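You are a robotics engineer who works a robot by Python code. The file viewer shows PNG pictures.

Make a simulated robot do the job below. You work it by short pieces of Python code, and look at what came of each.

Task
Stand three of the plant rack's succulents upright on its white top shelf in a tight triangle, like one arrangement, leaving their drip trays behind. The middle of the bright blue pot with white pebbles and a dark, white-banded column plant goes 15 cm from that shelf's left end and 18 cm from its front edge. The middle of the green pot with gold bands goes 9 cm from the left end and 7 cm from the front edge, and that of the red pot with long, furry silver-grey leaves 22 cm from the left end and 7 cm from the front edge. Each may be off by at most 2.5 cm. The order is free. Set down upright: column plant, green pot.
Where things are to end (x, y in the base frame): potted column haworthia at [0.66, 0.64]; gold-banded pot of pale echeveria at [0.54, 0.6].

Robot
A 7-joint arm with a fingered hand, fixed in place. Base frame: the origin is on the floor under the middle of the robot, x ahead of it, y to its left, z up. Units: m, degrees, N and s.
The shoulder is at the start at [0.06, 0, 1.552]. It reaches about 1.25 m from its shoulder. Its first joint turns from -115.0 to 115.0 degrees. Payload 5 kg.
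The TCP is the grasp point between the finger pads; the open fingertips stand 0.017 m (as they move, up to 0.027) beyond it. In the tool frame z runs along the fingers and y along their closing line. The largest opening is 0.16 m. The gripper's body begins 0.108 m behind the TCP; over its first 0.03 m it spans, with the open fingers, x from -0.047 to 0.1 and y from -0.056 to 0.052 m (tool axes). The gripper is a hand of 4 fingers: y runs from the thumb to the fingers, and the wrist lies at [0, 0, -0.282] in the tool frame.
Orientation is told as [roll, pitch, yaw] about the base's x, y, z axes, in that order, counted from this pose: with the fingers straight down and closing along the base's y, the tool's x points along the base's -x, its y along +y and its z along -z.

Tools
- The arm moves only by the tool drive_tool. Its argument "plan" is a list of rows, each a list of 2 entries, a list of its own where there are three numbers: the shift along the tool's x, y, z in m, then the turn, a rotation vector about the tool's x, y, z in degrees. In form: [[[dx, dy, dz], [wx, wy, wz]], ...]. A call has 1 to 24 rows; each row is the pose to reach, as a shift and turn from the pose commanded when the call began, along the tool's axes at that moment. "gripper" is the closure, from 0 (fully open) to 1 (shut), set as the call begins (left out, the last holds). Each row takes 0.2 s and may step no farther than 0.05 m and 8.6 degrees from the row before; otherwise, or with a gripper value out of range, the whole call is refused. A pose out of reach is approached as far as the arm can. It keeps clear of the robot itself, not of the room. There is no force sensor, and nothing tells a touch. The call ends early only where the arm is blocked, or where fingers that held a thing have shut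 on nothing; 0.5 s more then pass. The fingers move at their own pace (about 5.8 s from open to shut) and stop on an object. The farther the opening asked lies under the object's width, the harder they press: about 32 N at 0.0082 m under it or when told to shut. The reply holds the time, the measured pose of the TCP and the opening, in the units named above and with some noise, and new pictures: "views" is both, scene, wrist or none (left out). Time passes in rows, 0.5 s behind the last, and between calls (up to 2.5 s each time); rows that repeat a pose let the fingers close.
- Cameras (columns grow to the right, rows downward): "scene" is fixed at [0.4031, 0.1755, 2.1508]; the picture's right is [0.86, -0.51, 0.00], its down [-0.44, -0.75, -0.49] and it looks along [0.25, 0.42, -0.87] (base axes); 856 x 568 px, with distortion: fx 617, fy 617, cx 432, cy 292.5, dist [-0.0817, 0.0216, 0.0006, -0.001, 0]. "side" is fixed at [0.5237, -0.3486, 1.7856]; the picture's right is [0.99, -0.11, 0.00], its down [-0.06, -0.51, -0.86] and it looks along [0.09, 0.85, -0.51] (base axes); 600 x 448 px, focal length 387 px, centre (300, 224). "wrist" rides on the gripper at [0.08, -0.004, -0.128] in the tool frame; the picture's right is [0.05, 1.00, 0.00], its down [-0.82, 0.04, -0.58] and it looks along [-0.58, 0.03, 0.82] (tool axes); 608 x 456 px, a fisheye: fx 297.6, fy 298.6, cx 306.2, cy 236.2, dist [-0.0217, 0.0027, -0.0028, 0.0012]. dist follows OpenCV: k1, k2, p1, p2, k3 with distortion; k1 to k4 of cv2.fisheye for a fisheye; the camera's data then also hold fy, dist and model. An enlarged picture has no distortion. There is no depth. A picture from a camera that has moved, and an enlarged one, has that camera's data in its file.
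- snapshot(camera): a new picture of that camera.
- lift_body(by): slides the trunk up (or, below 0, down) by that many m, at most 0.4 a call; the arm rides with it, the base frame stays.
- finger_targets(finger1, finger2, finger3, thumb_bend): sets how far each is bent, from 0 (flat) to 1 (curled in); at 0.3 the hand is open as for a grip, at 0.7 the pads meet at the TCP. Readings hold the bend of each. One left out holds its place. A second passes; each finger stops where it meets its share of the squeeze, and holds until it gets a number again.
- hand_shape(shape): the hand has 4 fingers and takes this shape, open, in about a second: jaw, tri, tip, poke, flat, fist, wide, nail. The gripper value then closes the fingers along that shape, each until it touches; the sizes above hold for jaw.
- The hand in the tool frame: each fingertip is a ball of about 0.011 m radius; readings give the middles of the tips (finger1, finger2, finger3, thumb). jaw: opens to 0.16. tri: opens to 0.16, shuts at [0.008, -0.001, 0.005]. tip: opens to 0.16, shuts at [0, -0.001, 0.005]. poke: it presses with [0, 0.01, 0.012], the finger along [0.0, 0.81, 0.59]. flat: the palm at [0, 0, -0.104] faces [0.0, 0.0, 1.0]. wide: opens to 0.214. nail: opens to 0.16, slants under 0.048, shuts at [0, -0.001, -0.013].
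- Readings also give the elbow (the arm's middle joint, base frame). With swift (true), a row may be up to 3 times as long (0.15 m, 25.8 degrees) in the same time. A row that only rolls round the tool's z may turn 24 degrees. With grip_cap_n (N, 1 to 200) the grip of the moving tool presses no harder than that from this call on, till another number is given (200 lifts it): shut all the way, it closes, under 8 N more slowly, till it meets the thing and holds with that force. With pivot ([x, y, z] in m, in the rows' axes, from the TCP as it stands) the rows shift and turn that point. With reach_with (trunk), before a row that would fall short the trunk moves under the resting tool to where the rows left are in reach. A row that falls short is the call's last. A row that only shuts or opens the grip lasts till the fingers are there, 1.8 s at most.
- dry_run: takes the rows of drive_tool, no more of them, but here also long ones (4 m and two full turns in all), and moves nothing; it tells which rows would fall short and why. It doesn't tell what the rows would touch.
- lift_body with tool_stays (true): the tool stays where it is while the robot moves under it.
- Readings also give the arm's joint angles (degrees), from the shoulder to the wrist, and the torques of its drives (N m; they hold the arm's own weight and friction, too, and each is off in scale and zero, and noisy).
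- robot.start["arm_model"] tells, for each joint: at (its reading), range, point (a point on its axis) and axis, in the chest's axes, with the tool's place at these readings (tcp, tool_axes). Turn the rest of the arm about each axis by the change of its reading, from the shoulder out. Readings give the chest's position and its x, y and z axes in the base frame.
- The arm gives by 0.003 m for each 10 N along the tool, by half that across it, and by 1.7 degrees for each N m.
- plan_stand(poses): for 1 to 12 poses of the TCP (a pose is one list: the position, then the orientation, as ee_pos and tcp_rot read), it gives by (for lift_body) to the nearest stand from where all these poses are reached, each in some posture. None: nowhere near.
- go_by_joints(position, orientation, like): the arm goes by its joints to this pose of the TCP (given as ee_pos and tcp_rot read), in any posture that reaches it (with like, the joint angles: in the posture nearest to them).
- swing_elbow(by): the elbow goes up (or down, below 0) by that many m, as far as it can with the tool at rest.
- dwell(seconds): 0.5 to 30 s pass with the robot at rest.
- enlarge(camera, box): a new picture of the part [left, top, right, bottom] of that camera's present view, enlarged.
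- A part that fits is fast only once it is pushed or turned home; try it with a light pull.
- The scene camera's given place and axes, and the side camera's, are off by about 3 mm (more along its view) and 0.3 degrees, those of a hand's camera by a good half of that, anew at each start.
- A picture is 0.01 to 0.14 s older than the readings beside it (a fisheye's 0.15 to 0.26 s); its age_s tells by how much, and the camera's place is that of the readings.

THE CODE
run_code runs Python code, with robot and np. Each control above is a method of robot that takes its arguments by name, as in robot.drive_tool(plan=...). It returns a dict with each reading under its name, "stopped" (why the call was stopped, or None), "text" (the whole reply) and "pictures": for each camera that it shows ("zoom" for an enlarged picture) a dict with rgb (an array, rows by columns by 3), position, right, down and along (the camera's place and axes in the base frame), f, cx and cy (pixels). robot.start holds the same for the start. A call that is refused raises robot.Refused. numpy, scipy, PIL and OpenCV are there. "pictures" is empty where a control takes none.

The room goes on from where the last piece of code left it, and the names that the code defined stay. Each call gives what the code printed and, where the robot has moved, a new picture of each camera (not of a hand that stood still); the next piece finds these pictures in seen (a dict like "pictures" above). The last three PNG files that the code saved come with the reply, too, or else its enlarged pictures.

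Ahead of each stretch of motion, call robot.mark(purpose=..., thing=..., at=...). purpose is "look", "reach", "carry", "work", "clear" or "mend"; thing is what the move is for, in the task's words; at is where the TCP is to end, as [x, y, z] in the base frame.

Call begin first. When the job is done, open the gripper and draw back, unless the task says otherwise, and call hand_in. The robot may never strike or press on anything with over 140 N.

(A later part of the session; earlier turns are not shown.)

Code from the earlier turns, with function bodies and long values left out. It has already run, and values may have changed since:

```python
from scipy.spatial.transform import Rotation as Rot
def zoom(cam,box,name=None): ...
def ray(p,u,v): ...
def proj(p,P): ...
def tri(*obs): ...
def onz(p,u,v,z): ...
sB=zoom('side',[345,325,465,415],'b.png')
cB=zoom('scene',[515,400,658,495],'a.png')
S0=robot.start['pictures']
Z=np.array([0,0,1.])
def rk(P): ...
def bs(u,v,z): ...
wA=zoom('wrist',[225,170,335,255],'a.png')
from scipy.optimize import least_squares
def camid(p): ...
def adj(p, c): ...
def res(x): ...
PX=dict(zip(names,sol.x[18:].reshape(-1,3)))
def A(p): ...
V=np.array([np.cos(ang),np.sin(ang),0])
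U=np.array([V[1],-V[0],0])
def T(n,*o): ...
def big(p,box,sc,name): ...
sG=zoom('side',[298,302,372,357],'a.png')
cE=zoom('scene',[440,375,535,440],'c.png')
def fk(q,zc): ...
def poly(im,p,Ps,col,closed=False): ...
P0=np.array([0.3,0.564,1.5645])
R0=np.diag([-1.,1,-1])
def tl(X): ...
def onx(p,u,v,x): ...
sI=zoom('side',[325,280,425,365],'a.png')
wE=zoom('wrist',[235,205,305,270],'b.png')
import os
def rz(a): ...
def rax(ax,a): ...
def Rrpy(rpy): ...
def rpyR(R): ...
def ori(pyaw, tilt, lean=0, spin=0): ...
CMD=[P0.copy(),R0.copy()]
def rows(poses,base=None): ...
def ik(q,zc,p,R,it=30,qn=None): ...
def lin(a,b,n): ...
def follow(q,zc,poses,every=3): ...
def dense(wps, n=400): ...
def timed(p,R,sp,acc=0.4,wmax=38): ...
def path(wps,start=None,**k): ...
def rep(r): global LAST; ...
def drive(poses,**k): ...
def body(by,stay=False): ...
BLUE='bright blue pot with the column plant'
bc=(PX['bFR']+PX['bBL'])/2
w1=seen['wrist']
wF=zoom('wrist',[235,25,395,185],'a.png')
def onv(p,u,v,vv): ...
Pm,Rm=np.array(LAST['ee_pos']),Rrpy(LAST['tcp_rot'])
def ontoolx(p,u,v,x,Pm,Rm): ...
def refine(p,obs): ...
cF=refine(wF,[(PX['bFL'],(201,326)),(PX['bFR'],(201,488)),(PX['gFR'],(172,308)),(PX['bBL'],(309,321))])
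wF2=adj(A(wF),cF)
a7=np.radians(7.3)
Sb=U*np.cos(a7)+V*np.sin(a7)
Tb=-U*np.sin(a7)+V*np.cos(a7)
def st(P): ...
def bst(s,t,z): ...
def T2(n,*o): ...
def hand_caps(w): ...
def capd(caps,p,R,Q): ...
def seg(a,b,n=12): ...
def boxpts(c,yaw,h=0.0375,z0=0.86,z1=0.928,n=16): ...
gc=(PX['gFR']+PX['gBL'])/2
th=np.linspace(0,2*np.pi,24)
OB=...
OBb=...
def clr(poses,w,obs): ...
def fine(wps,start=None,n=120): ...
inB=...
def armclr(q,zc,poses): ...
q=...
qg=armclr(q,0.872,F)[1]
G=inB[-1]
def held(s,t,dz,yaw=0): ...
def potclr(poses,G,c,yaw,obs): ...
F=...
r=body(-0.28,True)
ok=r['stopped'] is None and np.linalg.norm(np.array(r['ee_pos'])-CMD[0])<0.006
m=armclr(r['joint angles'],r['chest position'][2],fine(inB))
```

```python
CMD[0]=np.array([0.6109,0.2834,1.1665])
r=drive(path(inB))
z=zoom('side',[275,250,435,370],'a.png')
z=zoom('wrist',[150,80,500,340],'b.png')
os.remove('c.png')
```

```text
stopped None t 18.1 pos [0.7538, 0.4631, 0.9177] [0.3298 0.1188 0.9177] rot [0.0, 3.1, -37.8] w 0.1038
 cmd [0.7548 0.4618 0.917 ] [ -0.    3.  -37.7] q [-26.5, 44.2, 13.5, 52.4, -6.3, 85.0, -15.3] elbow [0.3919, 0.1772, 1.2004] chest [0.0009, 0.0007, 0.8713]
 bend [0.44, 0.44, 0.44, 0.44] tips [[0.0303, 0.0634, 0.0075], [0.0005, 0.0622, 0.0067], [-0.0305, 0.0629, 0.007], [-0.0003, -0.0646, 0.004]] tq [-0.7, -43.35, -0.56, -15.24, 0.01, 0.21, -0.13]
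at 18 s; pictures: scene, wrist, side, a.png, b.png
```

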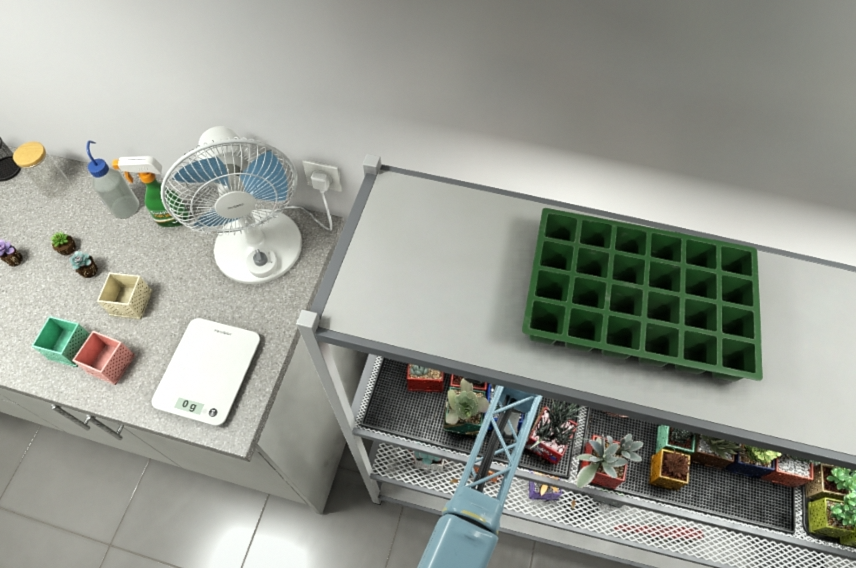

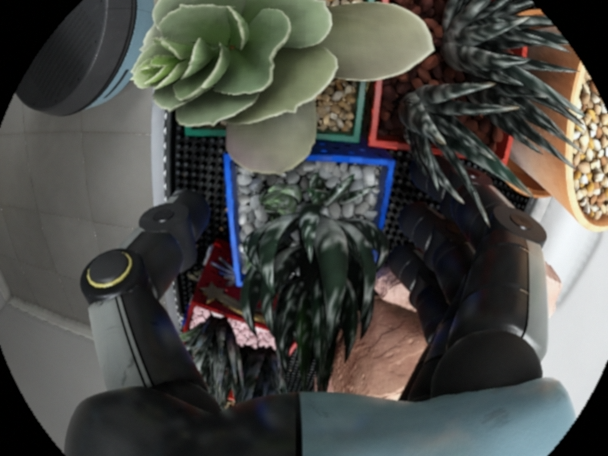

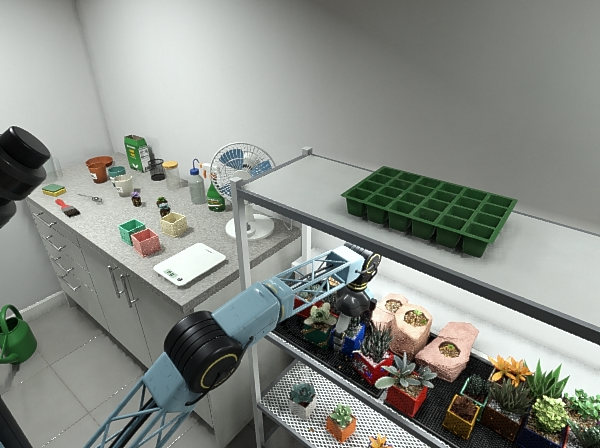

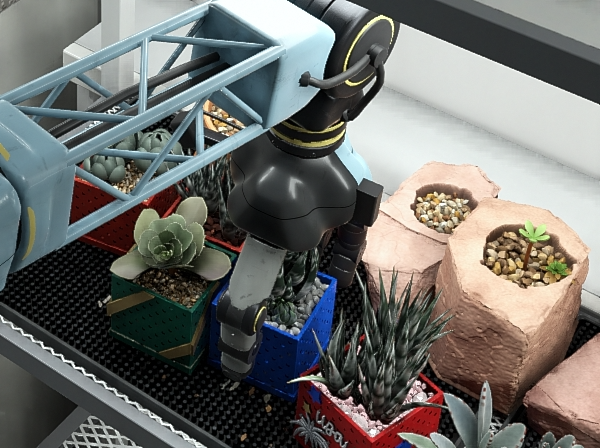

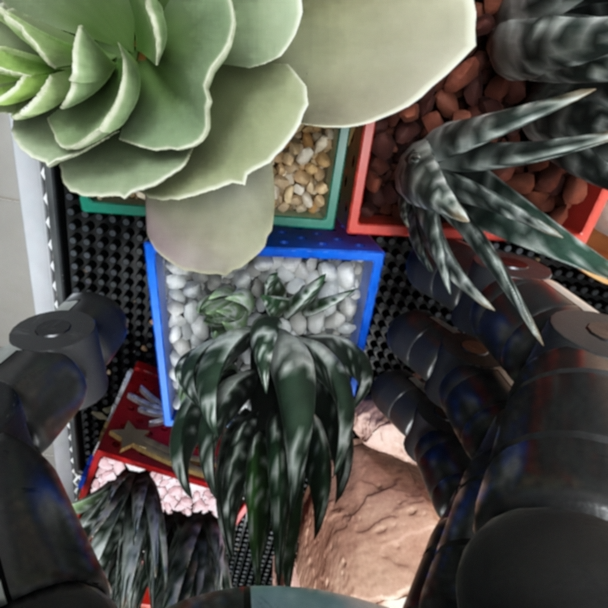

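```python
for uv in [(143,241),(384,251),(163,428),(334,229)]: print(st(onz(A(z),*uv,0.9283)))
print('tcp',st(r['ee_pos']))
wBlue0=z
def hold(n): return [(CMD[0].copy(),CMD[1].copy())]*n
r=drive(hold(1),gripper=1.0,grip_cap_n=18)
z=zoom('side',[275,250,435,370],'a.png')
z=zoom('wrist',[150,80,500,340],'b.png')
```

```text
[-0.0378 -0.0366  0.9283]
[-0.0384  0.039   0.9283]
[ 0.0394 -0.0365  0.9283]
[-0.0444  0.0222  0.9283]
tcp [0.0014 0.0005 0.9177]
stopped None t 20.6 pos [0.7537, 0.4632, 0.9156] [0.3297 0.1188 0.9156] rot [0.1, 3.2, -37.8] w 0.0695
 cmd [0.7548 0.4618 0.917 ] [ -0.    3.  -37.7] q [-26.5, 44.1, 13.6, 52.6, -6.2, 84.9, -15.3] elbow [0.393, 0.1791, 1.2035] chest [0.0004, 0.0004, 0.8719]
 bend [0.53, 0.53, 0.53, 0.52] tips [[0.0305, 0.0437, 0.0056], [-0.0003, 0.044, 0.0062], [-0.0297, 0.0436, 0.0062], [0.0002, -0.0486, 0.0043]] tq [-1.13, -43.54, -0.66, -16.24, -0.16, 0.48, -0.08]
at 21 s; pictures: scene, wrist, side, a.png, b.png
```

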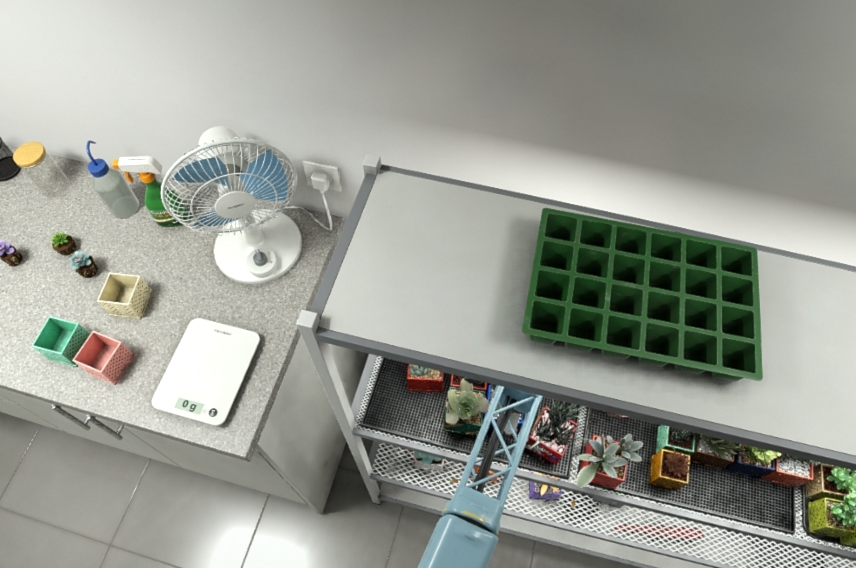

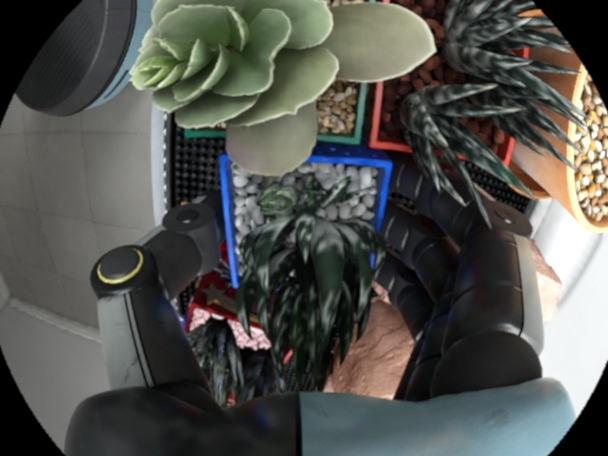

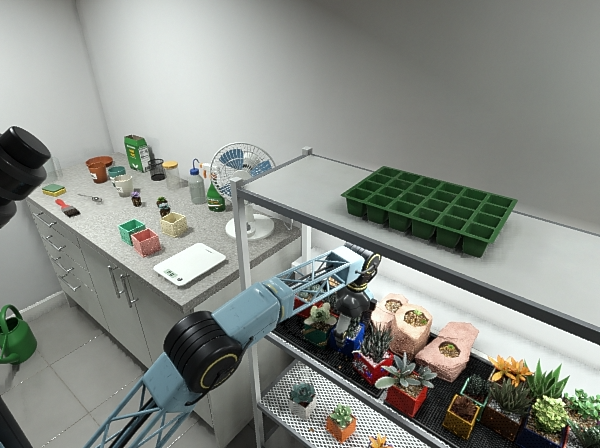

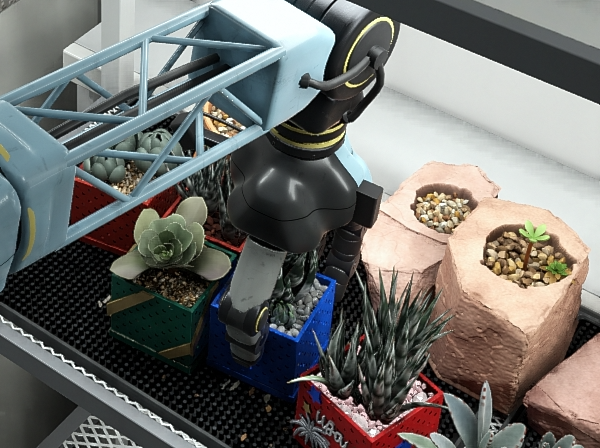

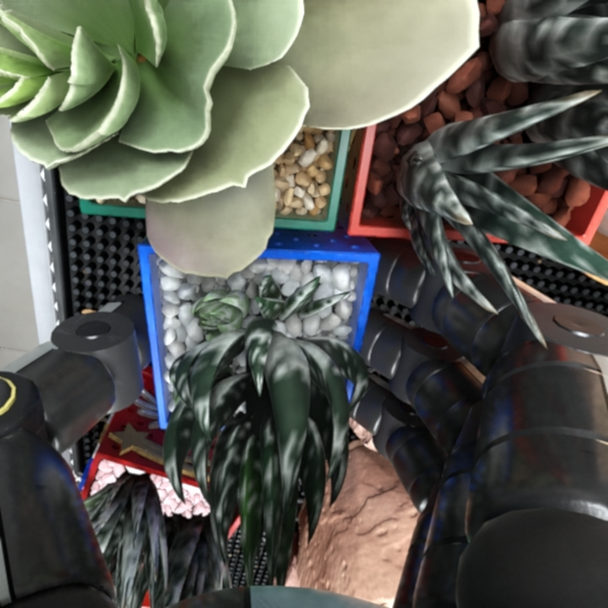

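```python
wBlue1=z;rBlue1=r
TB=np.array([0.666,0.639,0]);TG=np.array([0.545,0.601,0]);TR=TG+0.13*U
print(rk(TB),rk(TG),rk(TR))
robot.mark(purpose='carry',thing=BLUE,at=[0.666,0.639,1.394])
ps=path([(*held(0.0005,0,.009),.03),(*held(.008,-.003,.019),.035),(*held(.0078,-.012,.029),.035)]);print(len(ps))
r=drive(ps)
z=zoom('side',[295,290,395,365],'a.png')
z=zoom('wrist',[150,80,500,340],'b.png')
```

```text
[0.1433 0.1811 0.    ] [0.0846 0.0687 0.    ] [0.2146 0.0687 0.    ]
6
stopped None t 22.3 pos [0.7521, 0.4482, 0.9465] [0.3391 0.1071 0.9465] rot [0.0, 3.1, -37.8] w 0.0695
 cmd [0.7536 0.4475 0.946 ] [  0.    3.  -37.7] q [-25.7, 42.5, 13.6, 51.6, -6.0, 87.4, -16.1] elbow [0.3863, 0.1691, 1.2112] chest [0.0006, 0.0005, 0.8719]
 bend [0.53, 0.53, 0.53, 0.52] tips [[0.0305, 0.0437, 0.0056], [-0.0003, 0.044, 0.0062], [-0.0297, 0.0436, 0.0062], [0.0002, -0.0486, 0.0043]] tq [-0.79, -44.97, -0.13, -16.98, 0.08, 0.21, -0.11]
at 22 s; pictures: scene, wrist, side, a.png, b.png
```

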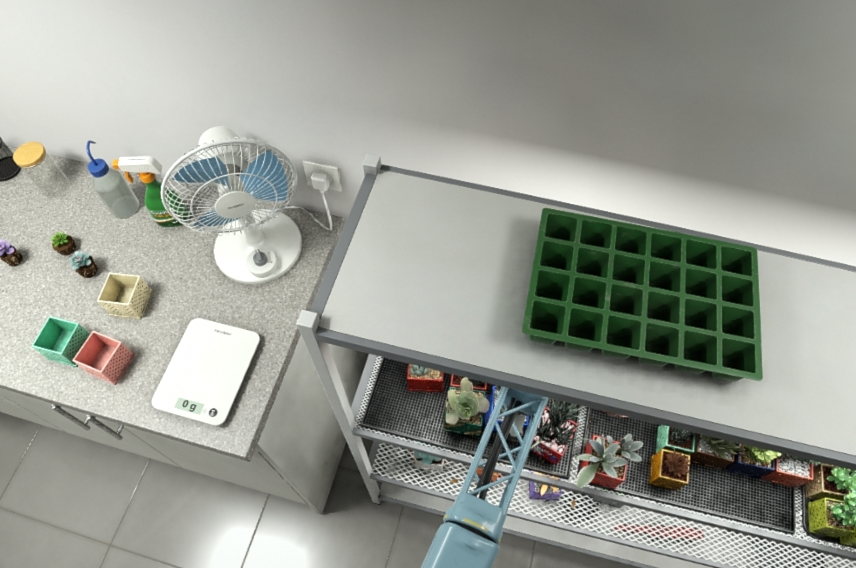

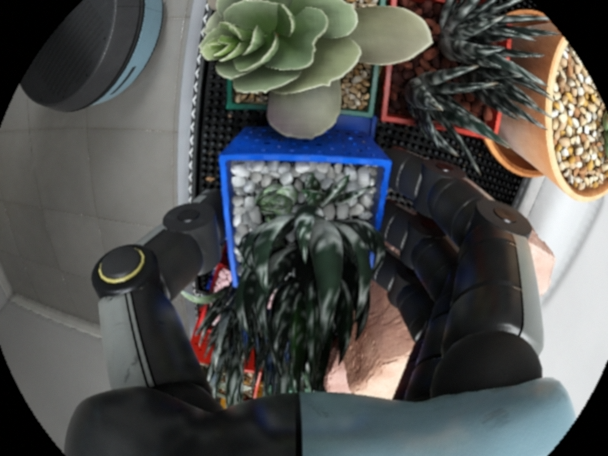

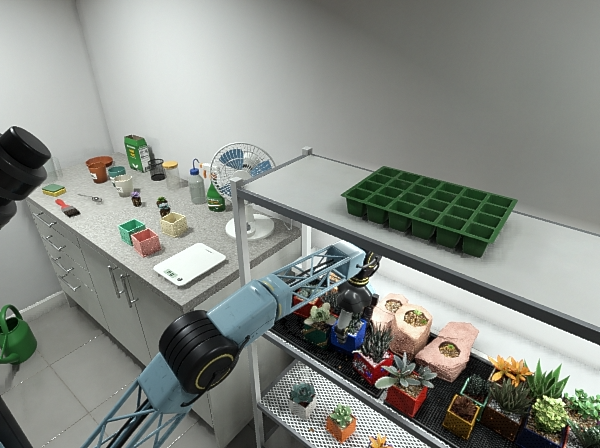

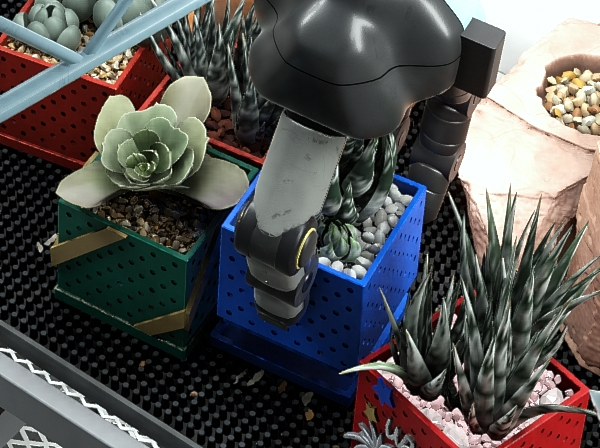

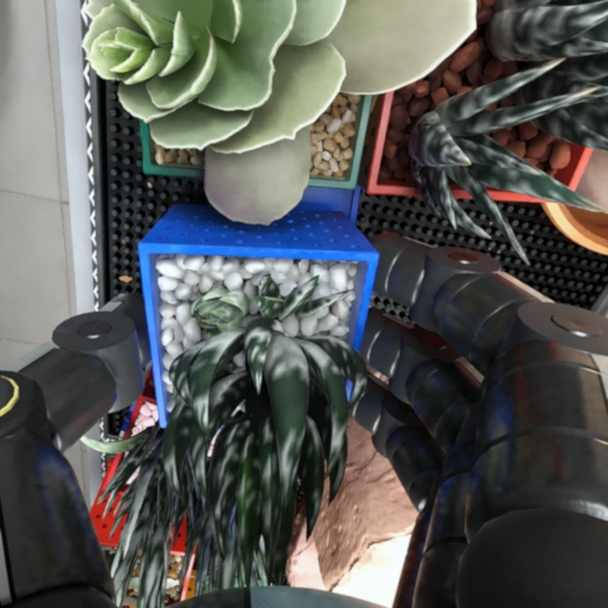

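```python
wBlue2=z;rBlue2=r
outB=[(*held(.0075,-.03,.03,-1),.05),(*held(.0062,-.065,.031,-4),.05),(*held(.001,-.11,.032,-4),.06),(*held(-.008,-.16,.033,-5),.10),(*held(-.04,-.215,.034,-6.5),.18),(*held(-.16,-.235,.034,-7.3),.18)]
F=fine(outB);print(clr(F,.075,OB));print(potclr(F,G,bc,7.3,OB));m=armclr(r['joint angles'],.872,F);print(m)
ps=path(outB);print(len(ps),rk(ps[-1][0]))
if m[0]>0.01 and len(ps)<=24: r=drive(ps)
```

```text
{'green': 0.0162, 'gleaf': 0.0047, 'r2': 0.0158, 'r2leaf': 0.0057, 'usa': 0.0083, 'usaleaf': 0.0027, 'stone': 0.0486, 'terra': 0.0457, 'rail': 0.0352, 'light': 0.0159}
{'green': 0.0108, 'gleaf': 0.0042, 'r2': 0.0142, 'r2leaf': 0.0274, 'usa': 0.0032, 'usaleaf': 0.0107, 'stone': 0.0496, 'terra': 0.0827, 'rail': 0.35, 'light': 0.3268}
(np.float64(0.0142), array([-25.,   9.,  17., 102.,   0.,  69.,  -4.]), np.float64(1.7823549627486251e-09))
21 [ 0.2026 -0.1353  0.951 ]
stopped None t 26.8 pos [0.4823, 0.3759, 0.9479] [ 0.1995 -0.1348  0.9479] rot [-0.1, 2.8, -45.1] w 0.0694
 cmd [0.4842 0.3734 0.951 ] [  0.   3. -45.] q [-24.8, 9.6, 17.5, 102.4, 0.0, 68.7, -2.8] elbow [0.1712, 0.0664, 1.3566] chest [0.0005, 0.0004, 0.8719]
 bend [0.53, 0.53, 0.53, 0.52] tips [[0.0305, 0.0437, 0.0056], [-0.0003, 0.044, 0.0062], [-0.0297, 0.0436, 0.0062], [0.0002, -0.0486, 0.0043]] tq [-0.56, -24.02, -2.35, -16.77, -0.01, 0.24, -0.1]
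at 27 s; pictures: scene, wrist, side
```

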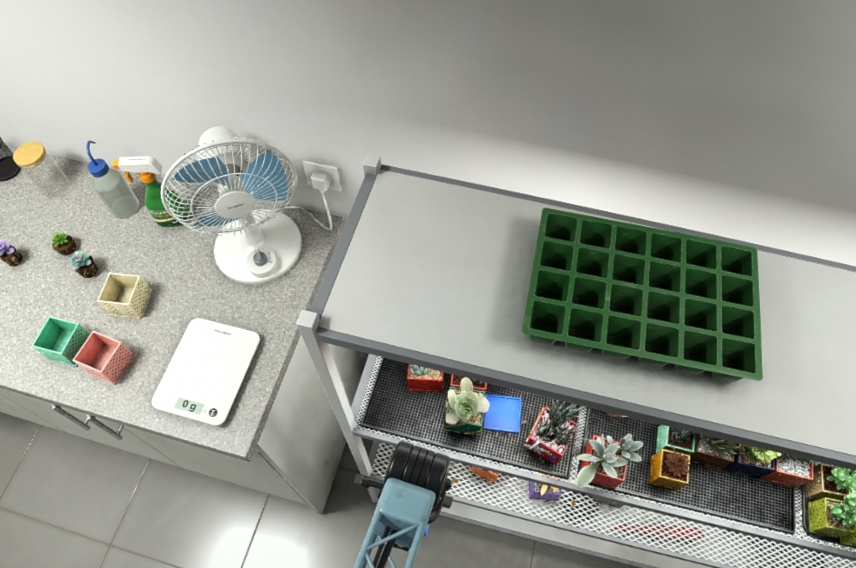

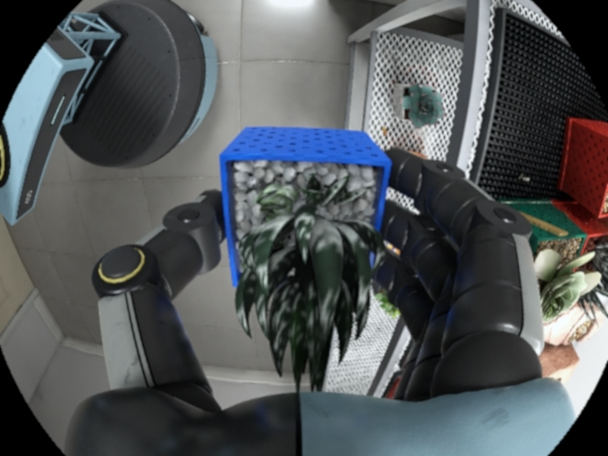

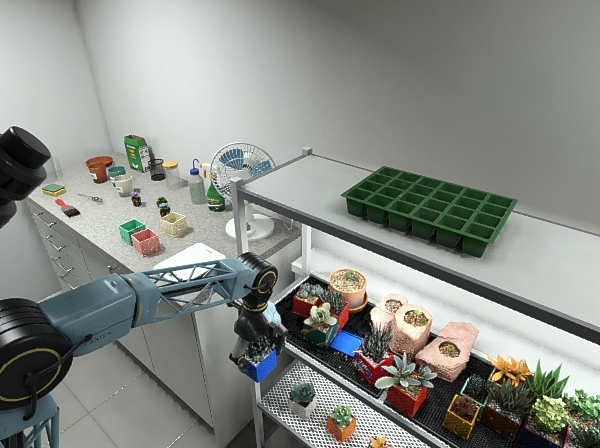

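```python
def pose6(p,R): return [*map(float,p),*map(float,rpyR(R))]
print(robot.plan_stand(poses=[pose6(TB+1.394*Z,ori(0,0,3)),pose6(TB+1.43*Z,ori(0,0,3))])['text'])
for zc in(1.35,1.372,1.40): print(zc,ik(r['joint angles'],zc,TB+1.41*Z,ori(0,0,3),it=100))
r=body(0.4)
if r['stopped'] is None: r=body(0.1)
z1=zoom('side',[205,120,325,210],'a.png')
z2=zoom('wrist',[150,80,500,340],'b.png')
```

```text
by: 0.7
1.35 (array([-40.3487,  53.2262,  17.5443,  33.7961, -11.0227,  93.9042,
         5.2358]), np.float64(2.5715646995056304e-06))
1.372 (array([-39.7572,  52.5583,  17.6104,  37.9543, -10.9218,  90.5161,
         5.5139]), np.float64(3.3004067586327784e-07))
1.4 (array([-39.1798,  52.2192,  17.6626,  42.2061, -10.9136,  86.7097,
         5.7909]), np.float64(3.187861992479204e-08))
stopped None t 32.1 pos [0.4829, 0.3762, 1.3456] [ 0.1997 -0.1342  1.3456] rot [0.0, 3.0, -45.1] w 0.0694
 cmd [0.4842 0.3734 1.351 ] [  0.   3. -45.] q [-24.4, 9.6, 18.0, 102.5, 0.0, 68.6, -2.8] elbow [0.166, 0.0637, 1.7582] chest [0.0012, 0.0005, 1.2725]
 bend [0.53, 0.53, 0.53, 0.52] tips [[0.0305, 0.0437, 0.0056], [-0.0003, 0.044, 0.0062], [-0.0297, 0.0436, 0.0062], [0.0002, -0.0486, 0.0043]] tq [-0.27, -23.69, -1.73, -16.29, -0.05, 0.14, -0.16]
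stopped None t 33.9 pos [0.483, 0.3764, 1.4464] [ 0.1996 -0.134   1.4464] rot [-0.1, 3.0, -45.1] w 0.0694
 cmd [0.4842 0.3734 1.451 ] [  0.   3. -45.] q [-24.6, 9.6, 17.6, 102.4, 0.1, 68.7, -2.9] elbow [0.1668, 0.0629, 1.8551] chest [0.0013, 0.0003, 1.3716]
 bend [0.53, 0.53, 0.53, 0.52] tips [[0.0305, 0.0437, 0.0056], [-0.0003, 0.044, 0.0062], [-0.0297, 0.0436, 0.0062], [0.0002, -0.0486, 0.0043]] tq [-0.73, -25.01, -1.94, -16.97, 0.05, 0.26, -0.09]
at 34 s; pictures: scene, wrist, side, a.png, b.png
```

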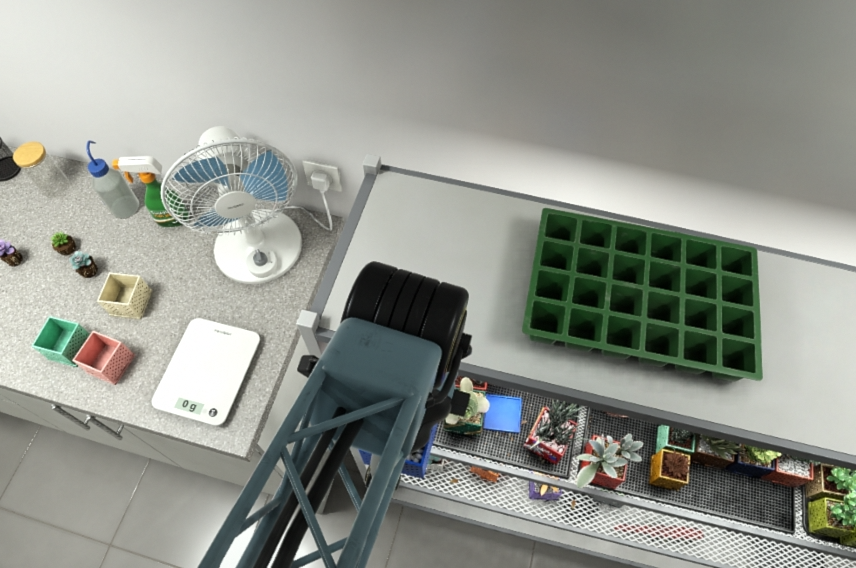

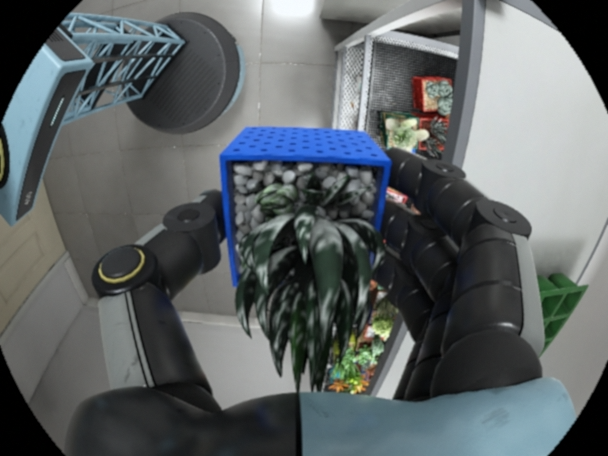

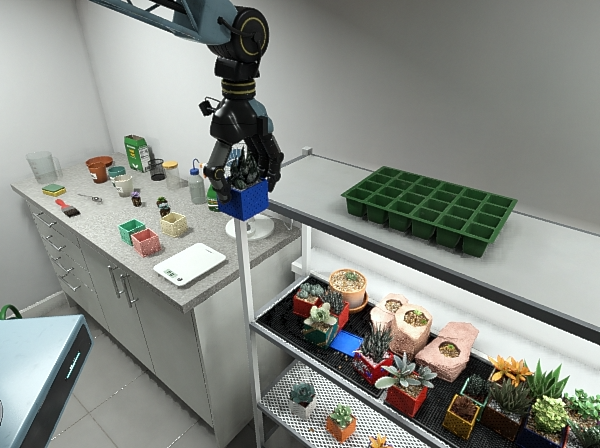

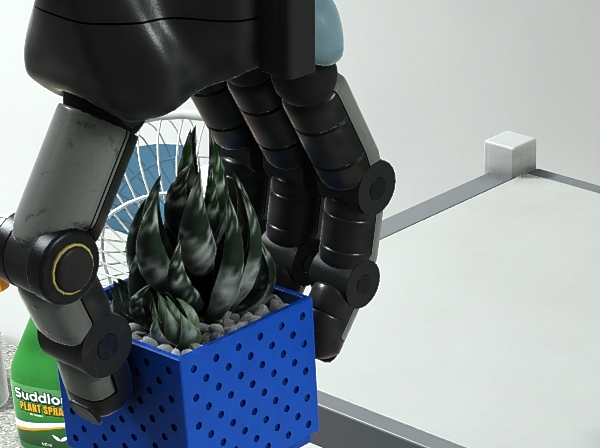

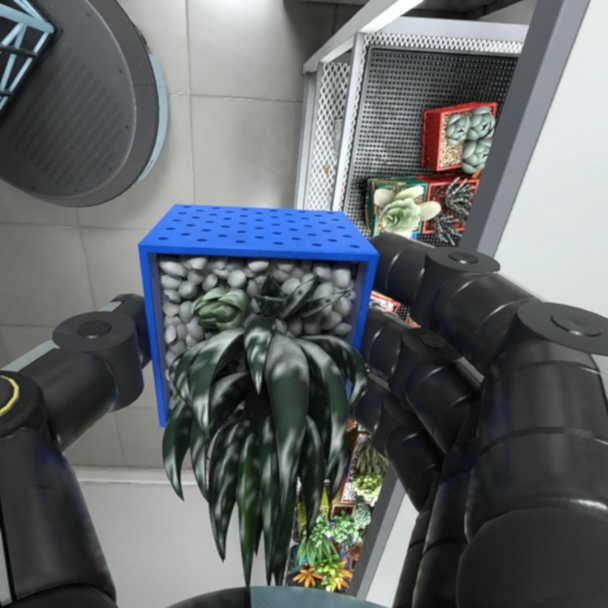

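```python
z3=zoom('side',[200,155,300,230],'a.png')
z4=zoom('side',[300,305,380,365],'b.png')
print(rk(LAST['ee_pos']))
```

```text
[ 0.1996 -0.134   1.4464]
at 34 s; pictures: a.png, b.png
```

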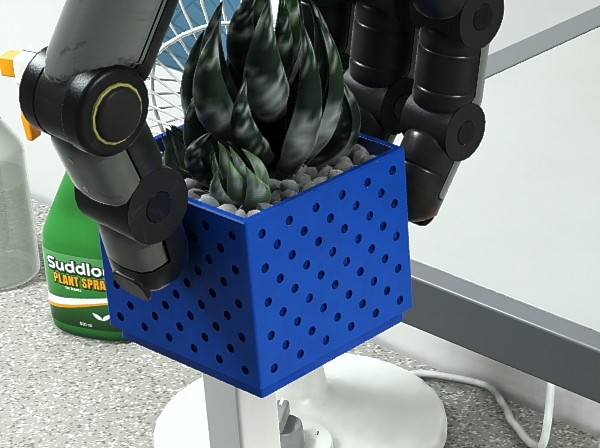

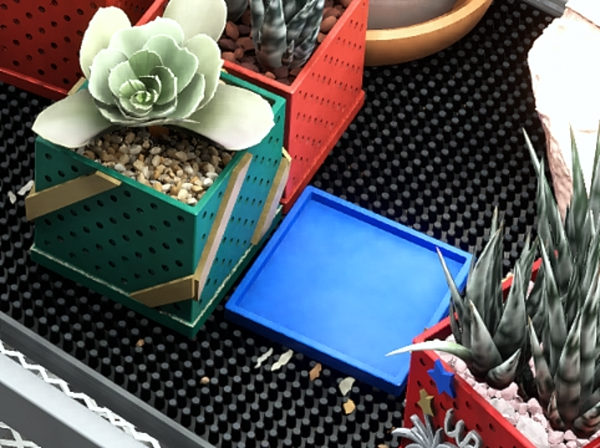

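```python
CN=dict(FL=(-1,-1),FR=(1,-1),BL=(-1,1),BR=(1,1))
def fitpot(obs,c0,yaw0=0,free=False):
    # obs: (pic,u,v,corner,level) level 0 rim,1 wall bottom,2 foot bottom ; pose origin = rim centre
    def model(x):
        R=Rot.from_rotvec(x[3:6]).as_matrix()@rz(-45+yaw0);return x[:3],R
    def f(x):
        c,R=model(x);h,hw,hf,ft=x[6:10];r=[]
        for p,u,v,cn,l in obs:
            a,b=CN[cn];L=[[a*h,b*h,0],[a*h,b*h,-hw],[a*ft,b*ft,-hf]][l]
            q=A(p)
            if camid(p)==2: q['position']=q['position']+x[10:13]
            r+=list(proj(q,c+R@np.array(L))[0]-[u,v])
        return np.r_[r,(x[6:10]-DIM)/(0.003 if free else 0.0002),x[10:13]/0.0015]
    s=least_squares(f,np.r_[c0,0,0,0,DIM,0,0,0],x_scale=0.002)
    c,R=model(s.x);print('rim centre',c,rk(c),'up',np.degrees([R[:,2]@U,R[:,2]@V]),'yaw',np.degrees(np.arctan2(R[:,0]@V,R[:,0]@U)),'dims',s.x[6:10],'camoff',s.x[10:13],'res',np.abs(s.fun[:2*len(obs)]).max())
    return c,R,s.x[6:10]
DIM=np.array([.0375,.062,.066,.034])
c,Rp,dm=fitpot([(z3,245,218,'FR',0),(z3,403,147,'BR',0),(z3,261,388,'FR',1),(z3,412,306,'BR',1),(z3,110,322,'FL',1),(z3,262,398,'FR',2),(z3,402,320,'BR',2),(z3,123,337,'FL',2),
 (z2,138,244,'FL',0),(z2,379,253,'BL',0),(z2,160,427,'FR',0),(z2,175,204,'FL',1),(z2,343,211,'BL',1)],np.array(LAST['ee_pos']),free=True)
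print(rk(c)-rk(LAST['ee_pos']))
Pm,Rm=np.array(LAST['ee_pos']),Rrpy(LAST['tcp_rot'])
for n,p,uv,x in [('tPIP',z1,(74,269),-.0164),('tDIP',z1,(107,347),-.013),('fPIP',z1,(377,188),-.043),('fDIP',z1,(363,284),-.042)]:
    print(n,ontoolx(p,*uv,x,Pm,Rm))
```

```text
rim centre [0.4809 0.3768 1.4592] [ 0.1978 -0.1352  1.4592] up [-0.4187  0.3439] yaw 0.41369548611708745 dims [0.0371 0.0615 0.0674 0.0345] camoff [ 0.0006 -0.0004 -0.0018] res 1.9333864096643651
[-0.0018 -0.0012  0.0128]
tPIP [-0.0164 -0.0704 -0.057 ]
tDIP [-0.013  -0.0548 -0.018 ]
fPIP [-0.043   0.0658 -0.0551]
fDIP [-0.042   0.0589 -0.0144]
at 34 s; pictures: none, as the robot has not moved
```

```python
DIM=np.array([.0373,.0617,.0665,.0345])
Rb=ori(0,0,3.3)
tb=TB+0.002*U+0.001*V
ps=path([(bs(.16,.10,1.445),Rb,.22),(tb+1.418*Z-0.004*V,Rb,.09),(tb+1.402*Z,Rb,.05)]);print(len(ps))
r=drive(ps)
z3=zoom('side',[258,135,358,210],'a.png')
z2=zoom('wrist',[150,80,500,340],'b.png')
```

```text
12
stopped None t 37.1 pos [0.6661, 0.6429, 1.3985] [0.1406 0.1839 1.3985] rot [-0.1, 3.2, -45.0] w 0.0693
 cmd [0.6681 0.6383 1.402 ] [  0.    3.3 -45. ] q [-40.2, 52.8, 16.1, 38.9, -9.6, 89.2, 5.3] elbow [0.3774, 0.2813, 1.6408] chest [0.0013, 0.0003, 1.3716]
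 bend [0.53, 0.53, 0.53, 0.52] tips [[0.0305, 0.0437, 0.0056], [-0.0003, 0.044, 0.0062], [-0.0297, 0.0451, 0.0056], [0.0002, -0.0486, 0.0043]] tq [-0.55, -49.37, -0.12, -16.71, 0.04, 0.05, -0.1]
at 37 s; pictures: scene, wrist, side, a.png, b.png
```

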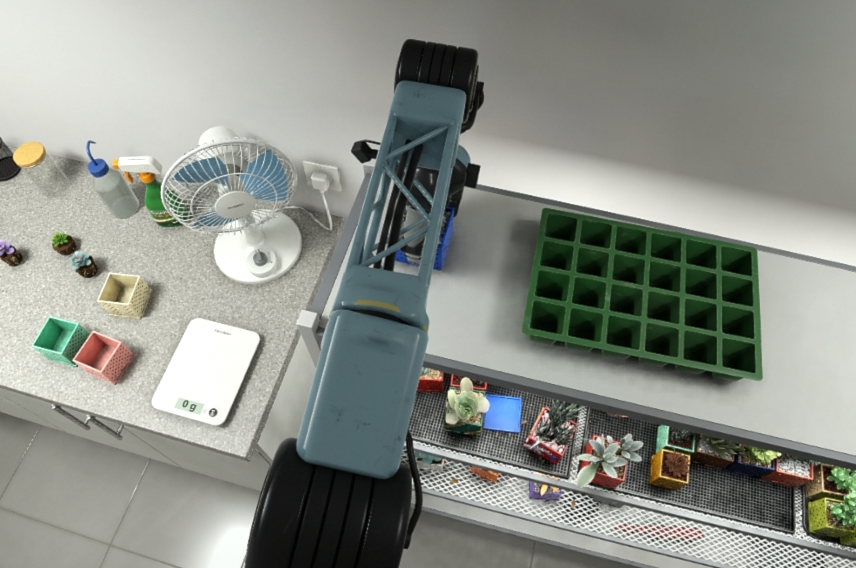

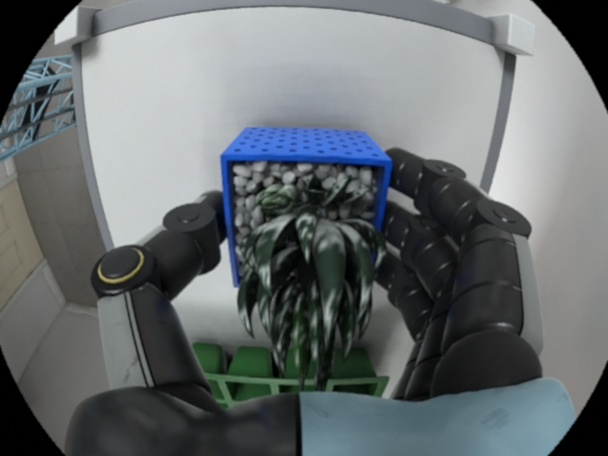

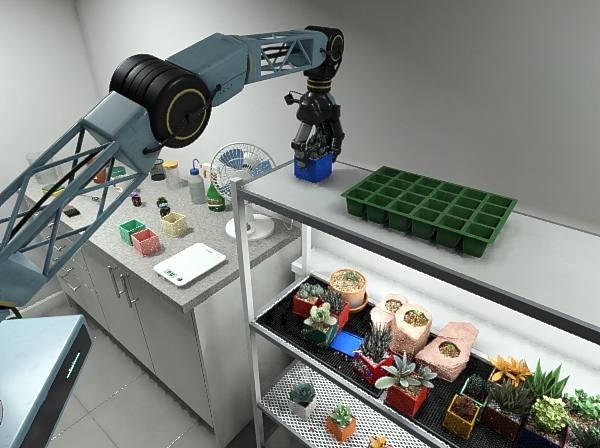

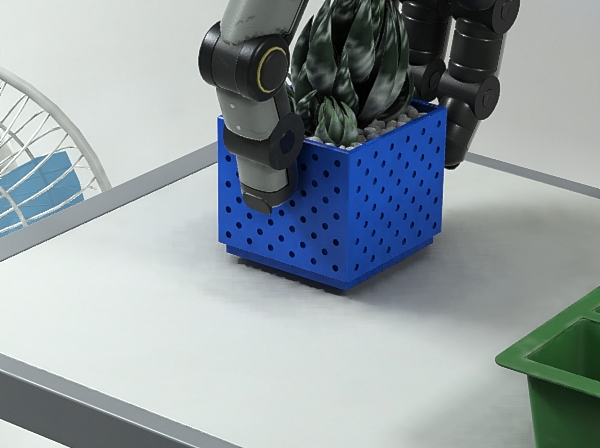

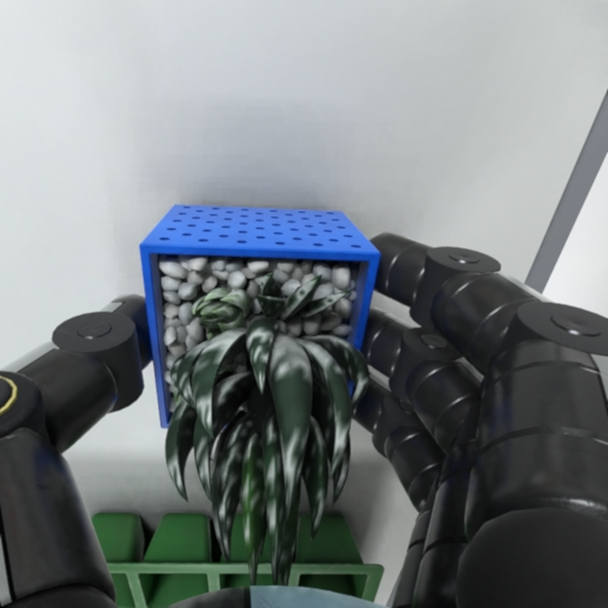

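```python
p=CMD[0].copy()
r=drive([(p+0.0035*U-0.002*Z,CMD[1]),(p+0.004*U-0.005*Z,CMD[1]),(p+0.004*U-0.0068*Z,CMD[1])])
z3=zoom('side',[258,135,358,210],'a.png')
z2=zoom('wrist',[150,80,500,340],'b.png')
```

```text
stopped None t 38.1 pos [0.6709, 0.6375, 1.3931] [0.1479 0.1835 1.3931] rot [0.3, 3.3, -45.0] w 0.0693
 cmd [0.6709 0.6355 1.3952] [  0.    3.3 -45. ] q [-39.6, 52.3, 16.2, 40.3, -9.5, 88.1, 4.9] elbow [0.3761, 0.2773, 1.6427] chest [0.0011, -0.0001, 1.3717]
 bend [0.53, 0.53, 0.53, 0.52] tips [[0.0305, 0.0437, 0.0056], [-0.0003, 0.044, 0.0062], [-0.03, 0.0436, 0.0062], [0.0002, -0.0486, 0.0043]] tq [-1.81, -45.49, 0.16, -15.39, -0.05, -0.01, -0.09]
at 39 s; pictures: scene, wrist, side, a.png, b.png
```

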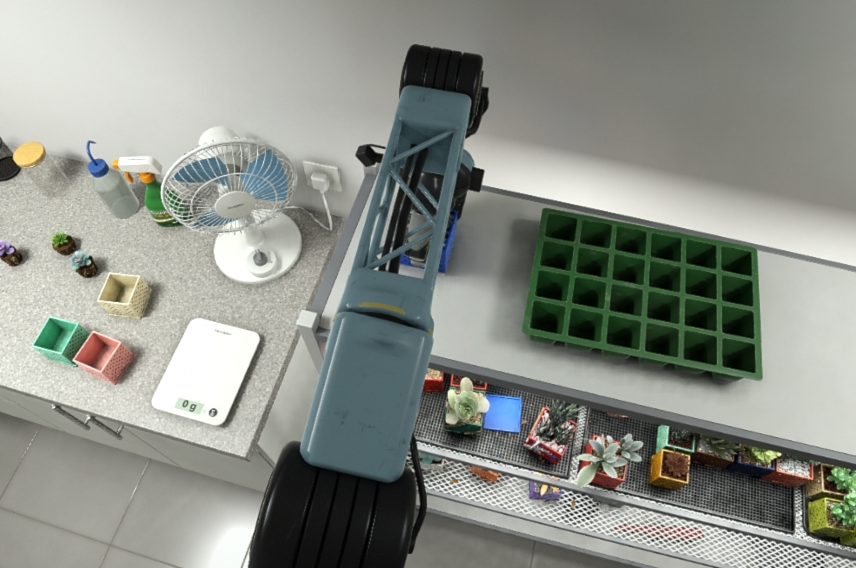

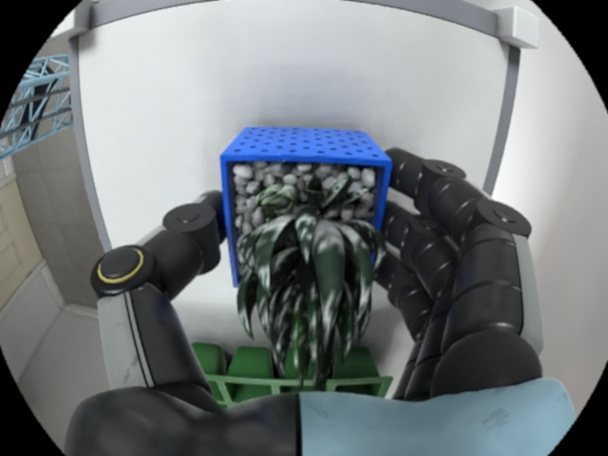

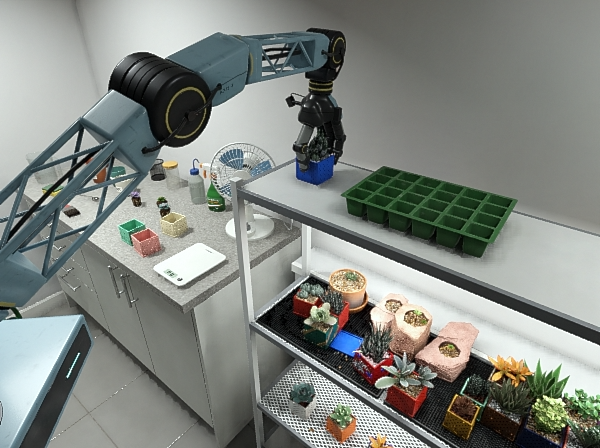

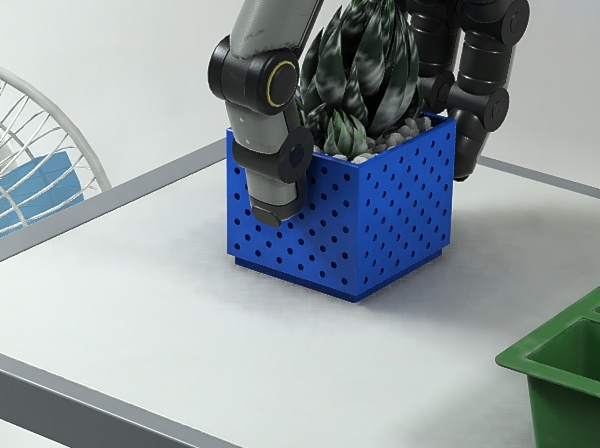

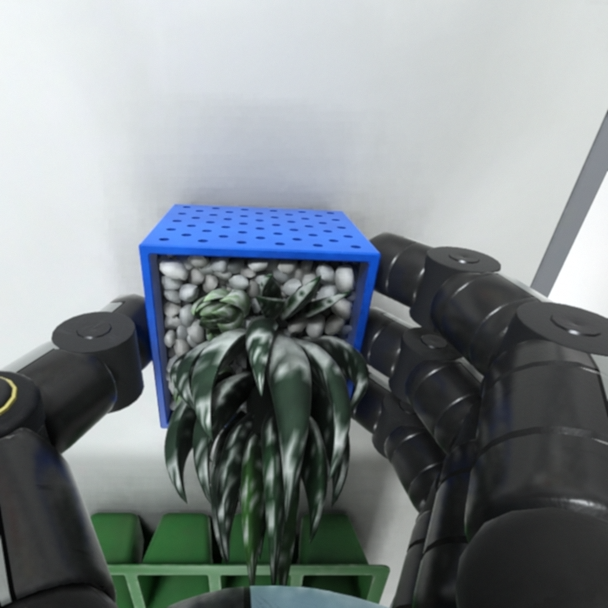

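```python
a6=np.radians(6.3);Sg=U*np.cos(a6)+V*np.sin(a6);Tg=np.cross(Z,Sg)
def gst(s,t,z): return np.array([gc[0],gc[1],0])+s*Sg+t*Tg+z*Z
def stg(P): P=np.array(P);return np.array([(P-gc)@Sg,(P-gc)@Tg,P[...,2]]).T
def onpl(p,u,v,P,n):
    o,d=ray(A(p),u,v);return o+d*((P-o)@n)/(d@n)
print(rk(gc))
for uv in [(198,301),(198,272),(244,154),(252,155),(258,240),(290,160),(286,185)]: print('R band',uv,stg(onpl(z4,*uv,gst(.0405,0,0),Sg)))
for uv in [(300,190),(300,205),(354,268),(338,262)]: print('L band',uv,stg(onpl(wA,*uv,gst(-.0405,0,0),Sg)))
def leaf(a,b,w,n=8):
    a=np.array(a);b=np.array(b);e=np.cross(b-a,Z);e/=np.linalg.norm(e)
    return np.array([(a+b)/2+(b-a)/2*np.sign(np.cos(k))*abs(np.cos(k))**.8+e*w/2*np.sin(k) for k in th])
OBg=dict(green=boxpts(gc,6.3),gleaf=OB['gleaf'],
  gl2=np.vstack([leaf(bs(.245,.075,.95),bs(.218,.042,.944),.028),leaf(bs(.24,.08,.955),bs(.21,.109,.956),.02),leaf(bs(.245,.09,.955),bs(.236,.14,.96),.025)]),
  gros=np.array([bs(.253+.024*np.cos(a),.072+.022*np.sin(a),.972+.012*np.sin(a)) for a in th]),
  r1=boxpts(bs(.146,.163,0),11.6),r2=OB['r2'],r2leaf=OB['r2leaf'],usa=OB['usa'],usaleaf=OB['usaleaf'],btray=boxpts(bc,7.3,z1=.867),rail=np.vstack([OB['rail'],OB['rail']+0.028*Z]))
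TBa=np.array(r['ee_pos'])-0.0018*U-0.0012*V
OBt=dict(post=boxpts(bs(.012,.012,0),0,.012,1.33,1.359,6),blue=boxpts(TBa,0,z0=1.339,z1=1.406),bplant=(OBb['bplant']-bc)@rz(-7.3).T+[TBa[0],TBa[1],1.406],
  top=np.array([bs(u,v,1.339) for u in np.arange(0,.45,.006) for v in np.arange(0,.2,.006)]),seed=np.vstack([seg(bs(.315,.054,1.389),bs(.33,.27,1.389),40),seg(bs(.315,.054,1.389),bs(.62,.04,1.389),40)]))
for tilt in (25,30,35):
    Rg=ori(6.3,tilt,0,90);tipz=0.921-0.03*np.sin(np.radians(tilt))
    Gg=(gst(0,0,tipz)-0.006*Rg[:,2],Rg)
    print(tilt,tipz,clr([Gg],.075,OBg),clr([Gg],.104,OBg))
    Rp=rz(-6.3)@Rg;Pp=TG+rz(-6.3)@(Gg[0]-gst(0,0,0))+(1.339-.8617)*Z
    print(clr([(Pp,Rp)],.075,OBt),clr([(Pp,Rp)],.1,OBt))
tilt=30
Rg=ori(6.3,tilt,0,90);Gg=(gst(0,0,.905)-0.006*Rg[:,2],Rg)
p=CMD[0].copy()
toG=[(p+0.05*Z,CMD[1],.12),(p+0.115*Z-0.015*V,ori(0,6,2,4),.18),(bs(.19,.04,1.515),ori(2,14,0,40),.23),(bs(.245,-.115,1.40),ori(5,20,0,80),.23),(bs(.266,-.10,1.22),ori(6.3,28,0,90),.23),(Gg[0]-0.11*Rg[:,2],Rg,.2)]
F=fine(toG);print(clr(F,.104,{**OBg,**OBt}),len(path(toG)))
q=follow(r['joint angles'],1.372,F,10);q=follow(q,1.372,lin(F[-1],Gg,10),5)
```

```text
[0.249  0.0912 0.9282]
R band (198, 301) [ 0.0405 -0.0386  0.8826]
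R band (198, 272) [ 0.0405 -0.0398  0.9001]
R band (244, 154) [ 0.0405 -0.0046  0.9343]
R band (252, 155) [0.0405 0.0027 0.9275]
R band (258, 240) [0.0405 0.013  0.8701]
R band (290, 160) [0.0405 0.0389 0.8935]
R band (286, 185) [0.0405 0.0366 0.881 ]
L band (300, 190) [-0.0405 -0.039   0.8901]
L band (300, 205) [-0.0405 -0.0374  0.9064]
L band (354, 268) [-0.0405  0.0028  0.9297]
L band (338, 262) [-0.0405 -0.0081  0.936 ]
25 0.908321452147779 {'green': -0.001, 'gleaf': 0.0036, 'gl2': 0.0167, 'gros': 0.0204, 'r1': 0.0105, 'r2': 0.0054, 'r2leaf': 0.0574, 'usa': 0.0598, 'usaleaf': 0.0488, 'btray': 0.0315, 'rail': 0.0998} {'green': 0.0135, 'gleaf': 0.0121, 'gl2': 0.0242, 'gros': 0.0215, 'r1': 0.0088, 'r2': 0.0168, 'r2leaf': 0.0636, 'usa': 0.0565, 'usaleaf': 0.0459, 'btray': 0.0351, 'rail': 0.0998}
{'post': 0.0135, 'blue': 0.065, 'bplant': 0.0787, 'top': 0.0215, 'seed': 0.151} {'post': 0.0106, 'blue': 0.065, 'bplant': 0.0778, 'top': 0.0215, 'seed': 0.1486}
30 0.906 {'green': -0.0009, 'gleaf': 0.0064, 'gl2': 0.0172, 'gros': 0.0209, 'r1': 0.0115, 'r2': 0.0063, 'r2leaf': 0.0586, 'usa': 0.0557, 'usaleaf': 0.0486, 'btray': 0.0291, 'rail': 0.119} {'green': 0.0135, 'gleaf': 0.0144, 'gl2': 0.024, 'gros': 0.0219, 'r1': 0.0099, 'r2': 0.0174, 'r2leaf': 0.0647, 'usa': 0.0533, 'usaleaf': 0.0457, 'btray': 0.0328, 'rail': 0.119}
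{'post': 0.0109, 'blue': 0.0653, 'bplant': 0.0797, 'top': 0.017, 'seed': 0.1499} {'post': 0.0094, 'blue': 0.0653, 'bplant': 0.0788, 'top': 0.017, 'seed': 0.1475}
35 0.9037927069094687 {'green': -0.0009, 'gleaf': 0.0096, 'gl2': 0.0182, 'gros': 0.0225, 'r1': 0.0128, 'r2': 0.0074, 'r2leaf': 0.0598, 'usa': 0.0519, 'usaleaf': 0.0492, 'btray': 0.0268, 'rail': 0.1412} {'green': 0.0135, 'gleaf': 0.0171, 'gl2': 0.0214, 'gros': 0.0233, 'r1': 0.0113, 'r2': 0.018, 'r2leaf': 0.0658, 'usa': 0.0494, 'usaleaf': 0.0463, 'btray': 0.0307, 'rail': 0.1412}
{'post': 0.0082, 'blue': 0.0653, 'bplant': 0.0807, 'top': 0.0127, 'seed': 0.149} {'post': 0.0078, 'blue': 0.0653, 'bplant': 0.0798, 'top': 0.0127, 'seed': 0.1466}
{'green': 0.0637, 'gleaf': 0.0612, 'gl2': 0.048, 'gros': 0.0473, 'r1': 0.1037, 'r2': 0.102, 'r2leaf': 0.1055, 'usa': 0.0906, 'usaleaf': 0.0694, 'btray': 0.1278, 'rail': 0.0719, 'post': 0.1475, 'blue': 0.0133, 'bplant': 0.0143, 'top': 0.0403, 'seed': 0.1371} 29
[0.1493 0.1782 1.4818] [-41.  52.  16.  29. -10.  97.   3.] wrist [0.164 0.168 1.763] slope -10 0.0000
[0.1525 0.1493 1.5122] [-38.  40.  18.  49. -11.  84.  -3.] wrist [0.159 0.109 1.791] slope -3 0.0000
[0.1711 0.093  1.5144] [-31.  29.  22.  68. -11.  73. -20.] wrist [0.174 0.036 1.79 ] slope 5 0.0000
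[0.1917 0.035  1.5148] [-24.  21.  25.  81. -10.  66. -39.] wrist [ 0.194 -0.034  1.788] slope 10 0.0000
[ 0.21   -0.0259  1.4964] [-17.  13.  28.  94.  -6.  58. -58.] wrist [ 0.214 -0.104  1.767] slope 16 0.0000
[ 0.2283 -0.0847  1.4561] [-11.   6.  29. 107.  -0.  50. -79.] wrist [ 0.234 -0.17   1.725] slope 23 0.0000
[ 0.2436 -0.1146  1.4059] [ -7.   5.  29. 116.   4.  41. -96.] wrist [ 0.252 -0.209  1.671] slope 30 0.0000
[ 0.2561 -0.1123  1.3385] [  -5.    8.   30.  123.    5.   27. -106.] wrist [ 0.267 -0.224  1.597] slope 40 0.0000
[ 0.2652 -0.1039  1.2498] [  -5.   17.   30.  128.    3.   11. -112.] wrist [ 0.279 -0.232  1.5  ] slope 52 0.0000
[ 0.2658 -0.0845  1.1676] [ -12.   27.   23.  129.    0.   -0. -112.] wrist [ 0.281 -0.219  1.415] slope 62 0.0000
[ 0.2632 -0.0352  1.0867] [ -18.   38.   18.  122.    1.   -7. -113.] wrist [ 0.279 -0.174  1.331] slope 67 0.0000
[0.2554 0.0336 1.0055] [ -24.   50.   14.  111.    2.   -9. -113.] wrist [ 0.271 -0.106  1.249] slope 68 0.0000
[0.2524 0.0609 0.9578] [ -25.   56.   13.  105.    2.   -9. -113.] wrist [ 0.268 -0.079  1.202] slope 68 0.0000
[0.2494 0.0882 0.9102] [ -27.   62.   12.   99.    2.   -9. -113.] wrist [ 0.265 -0.052  1.154] slope 68 0.0000
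at 39 s; pictures: none, as the robot has not moved
```

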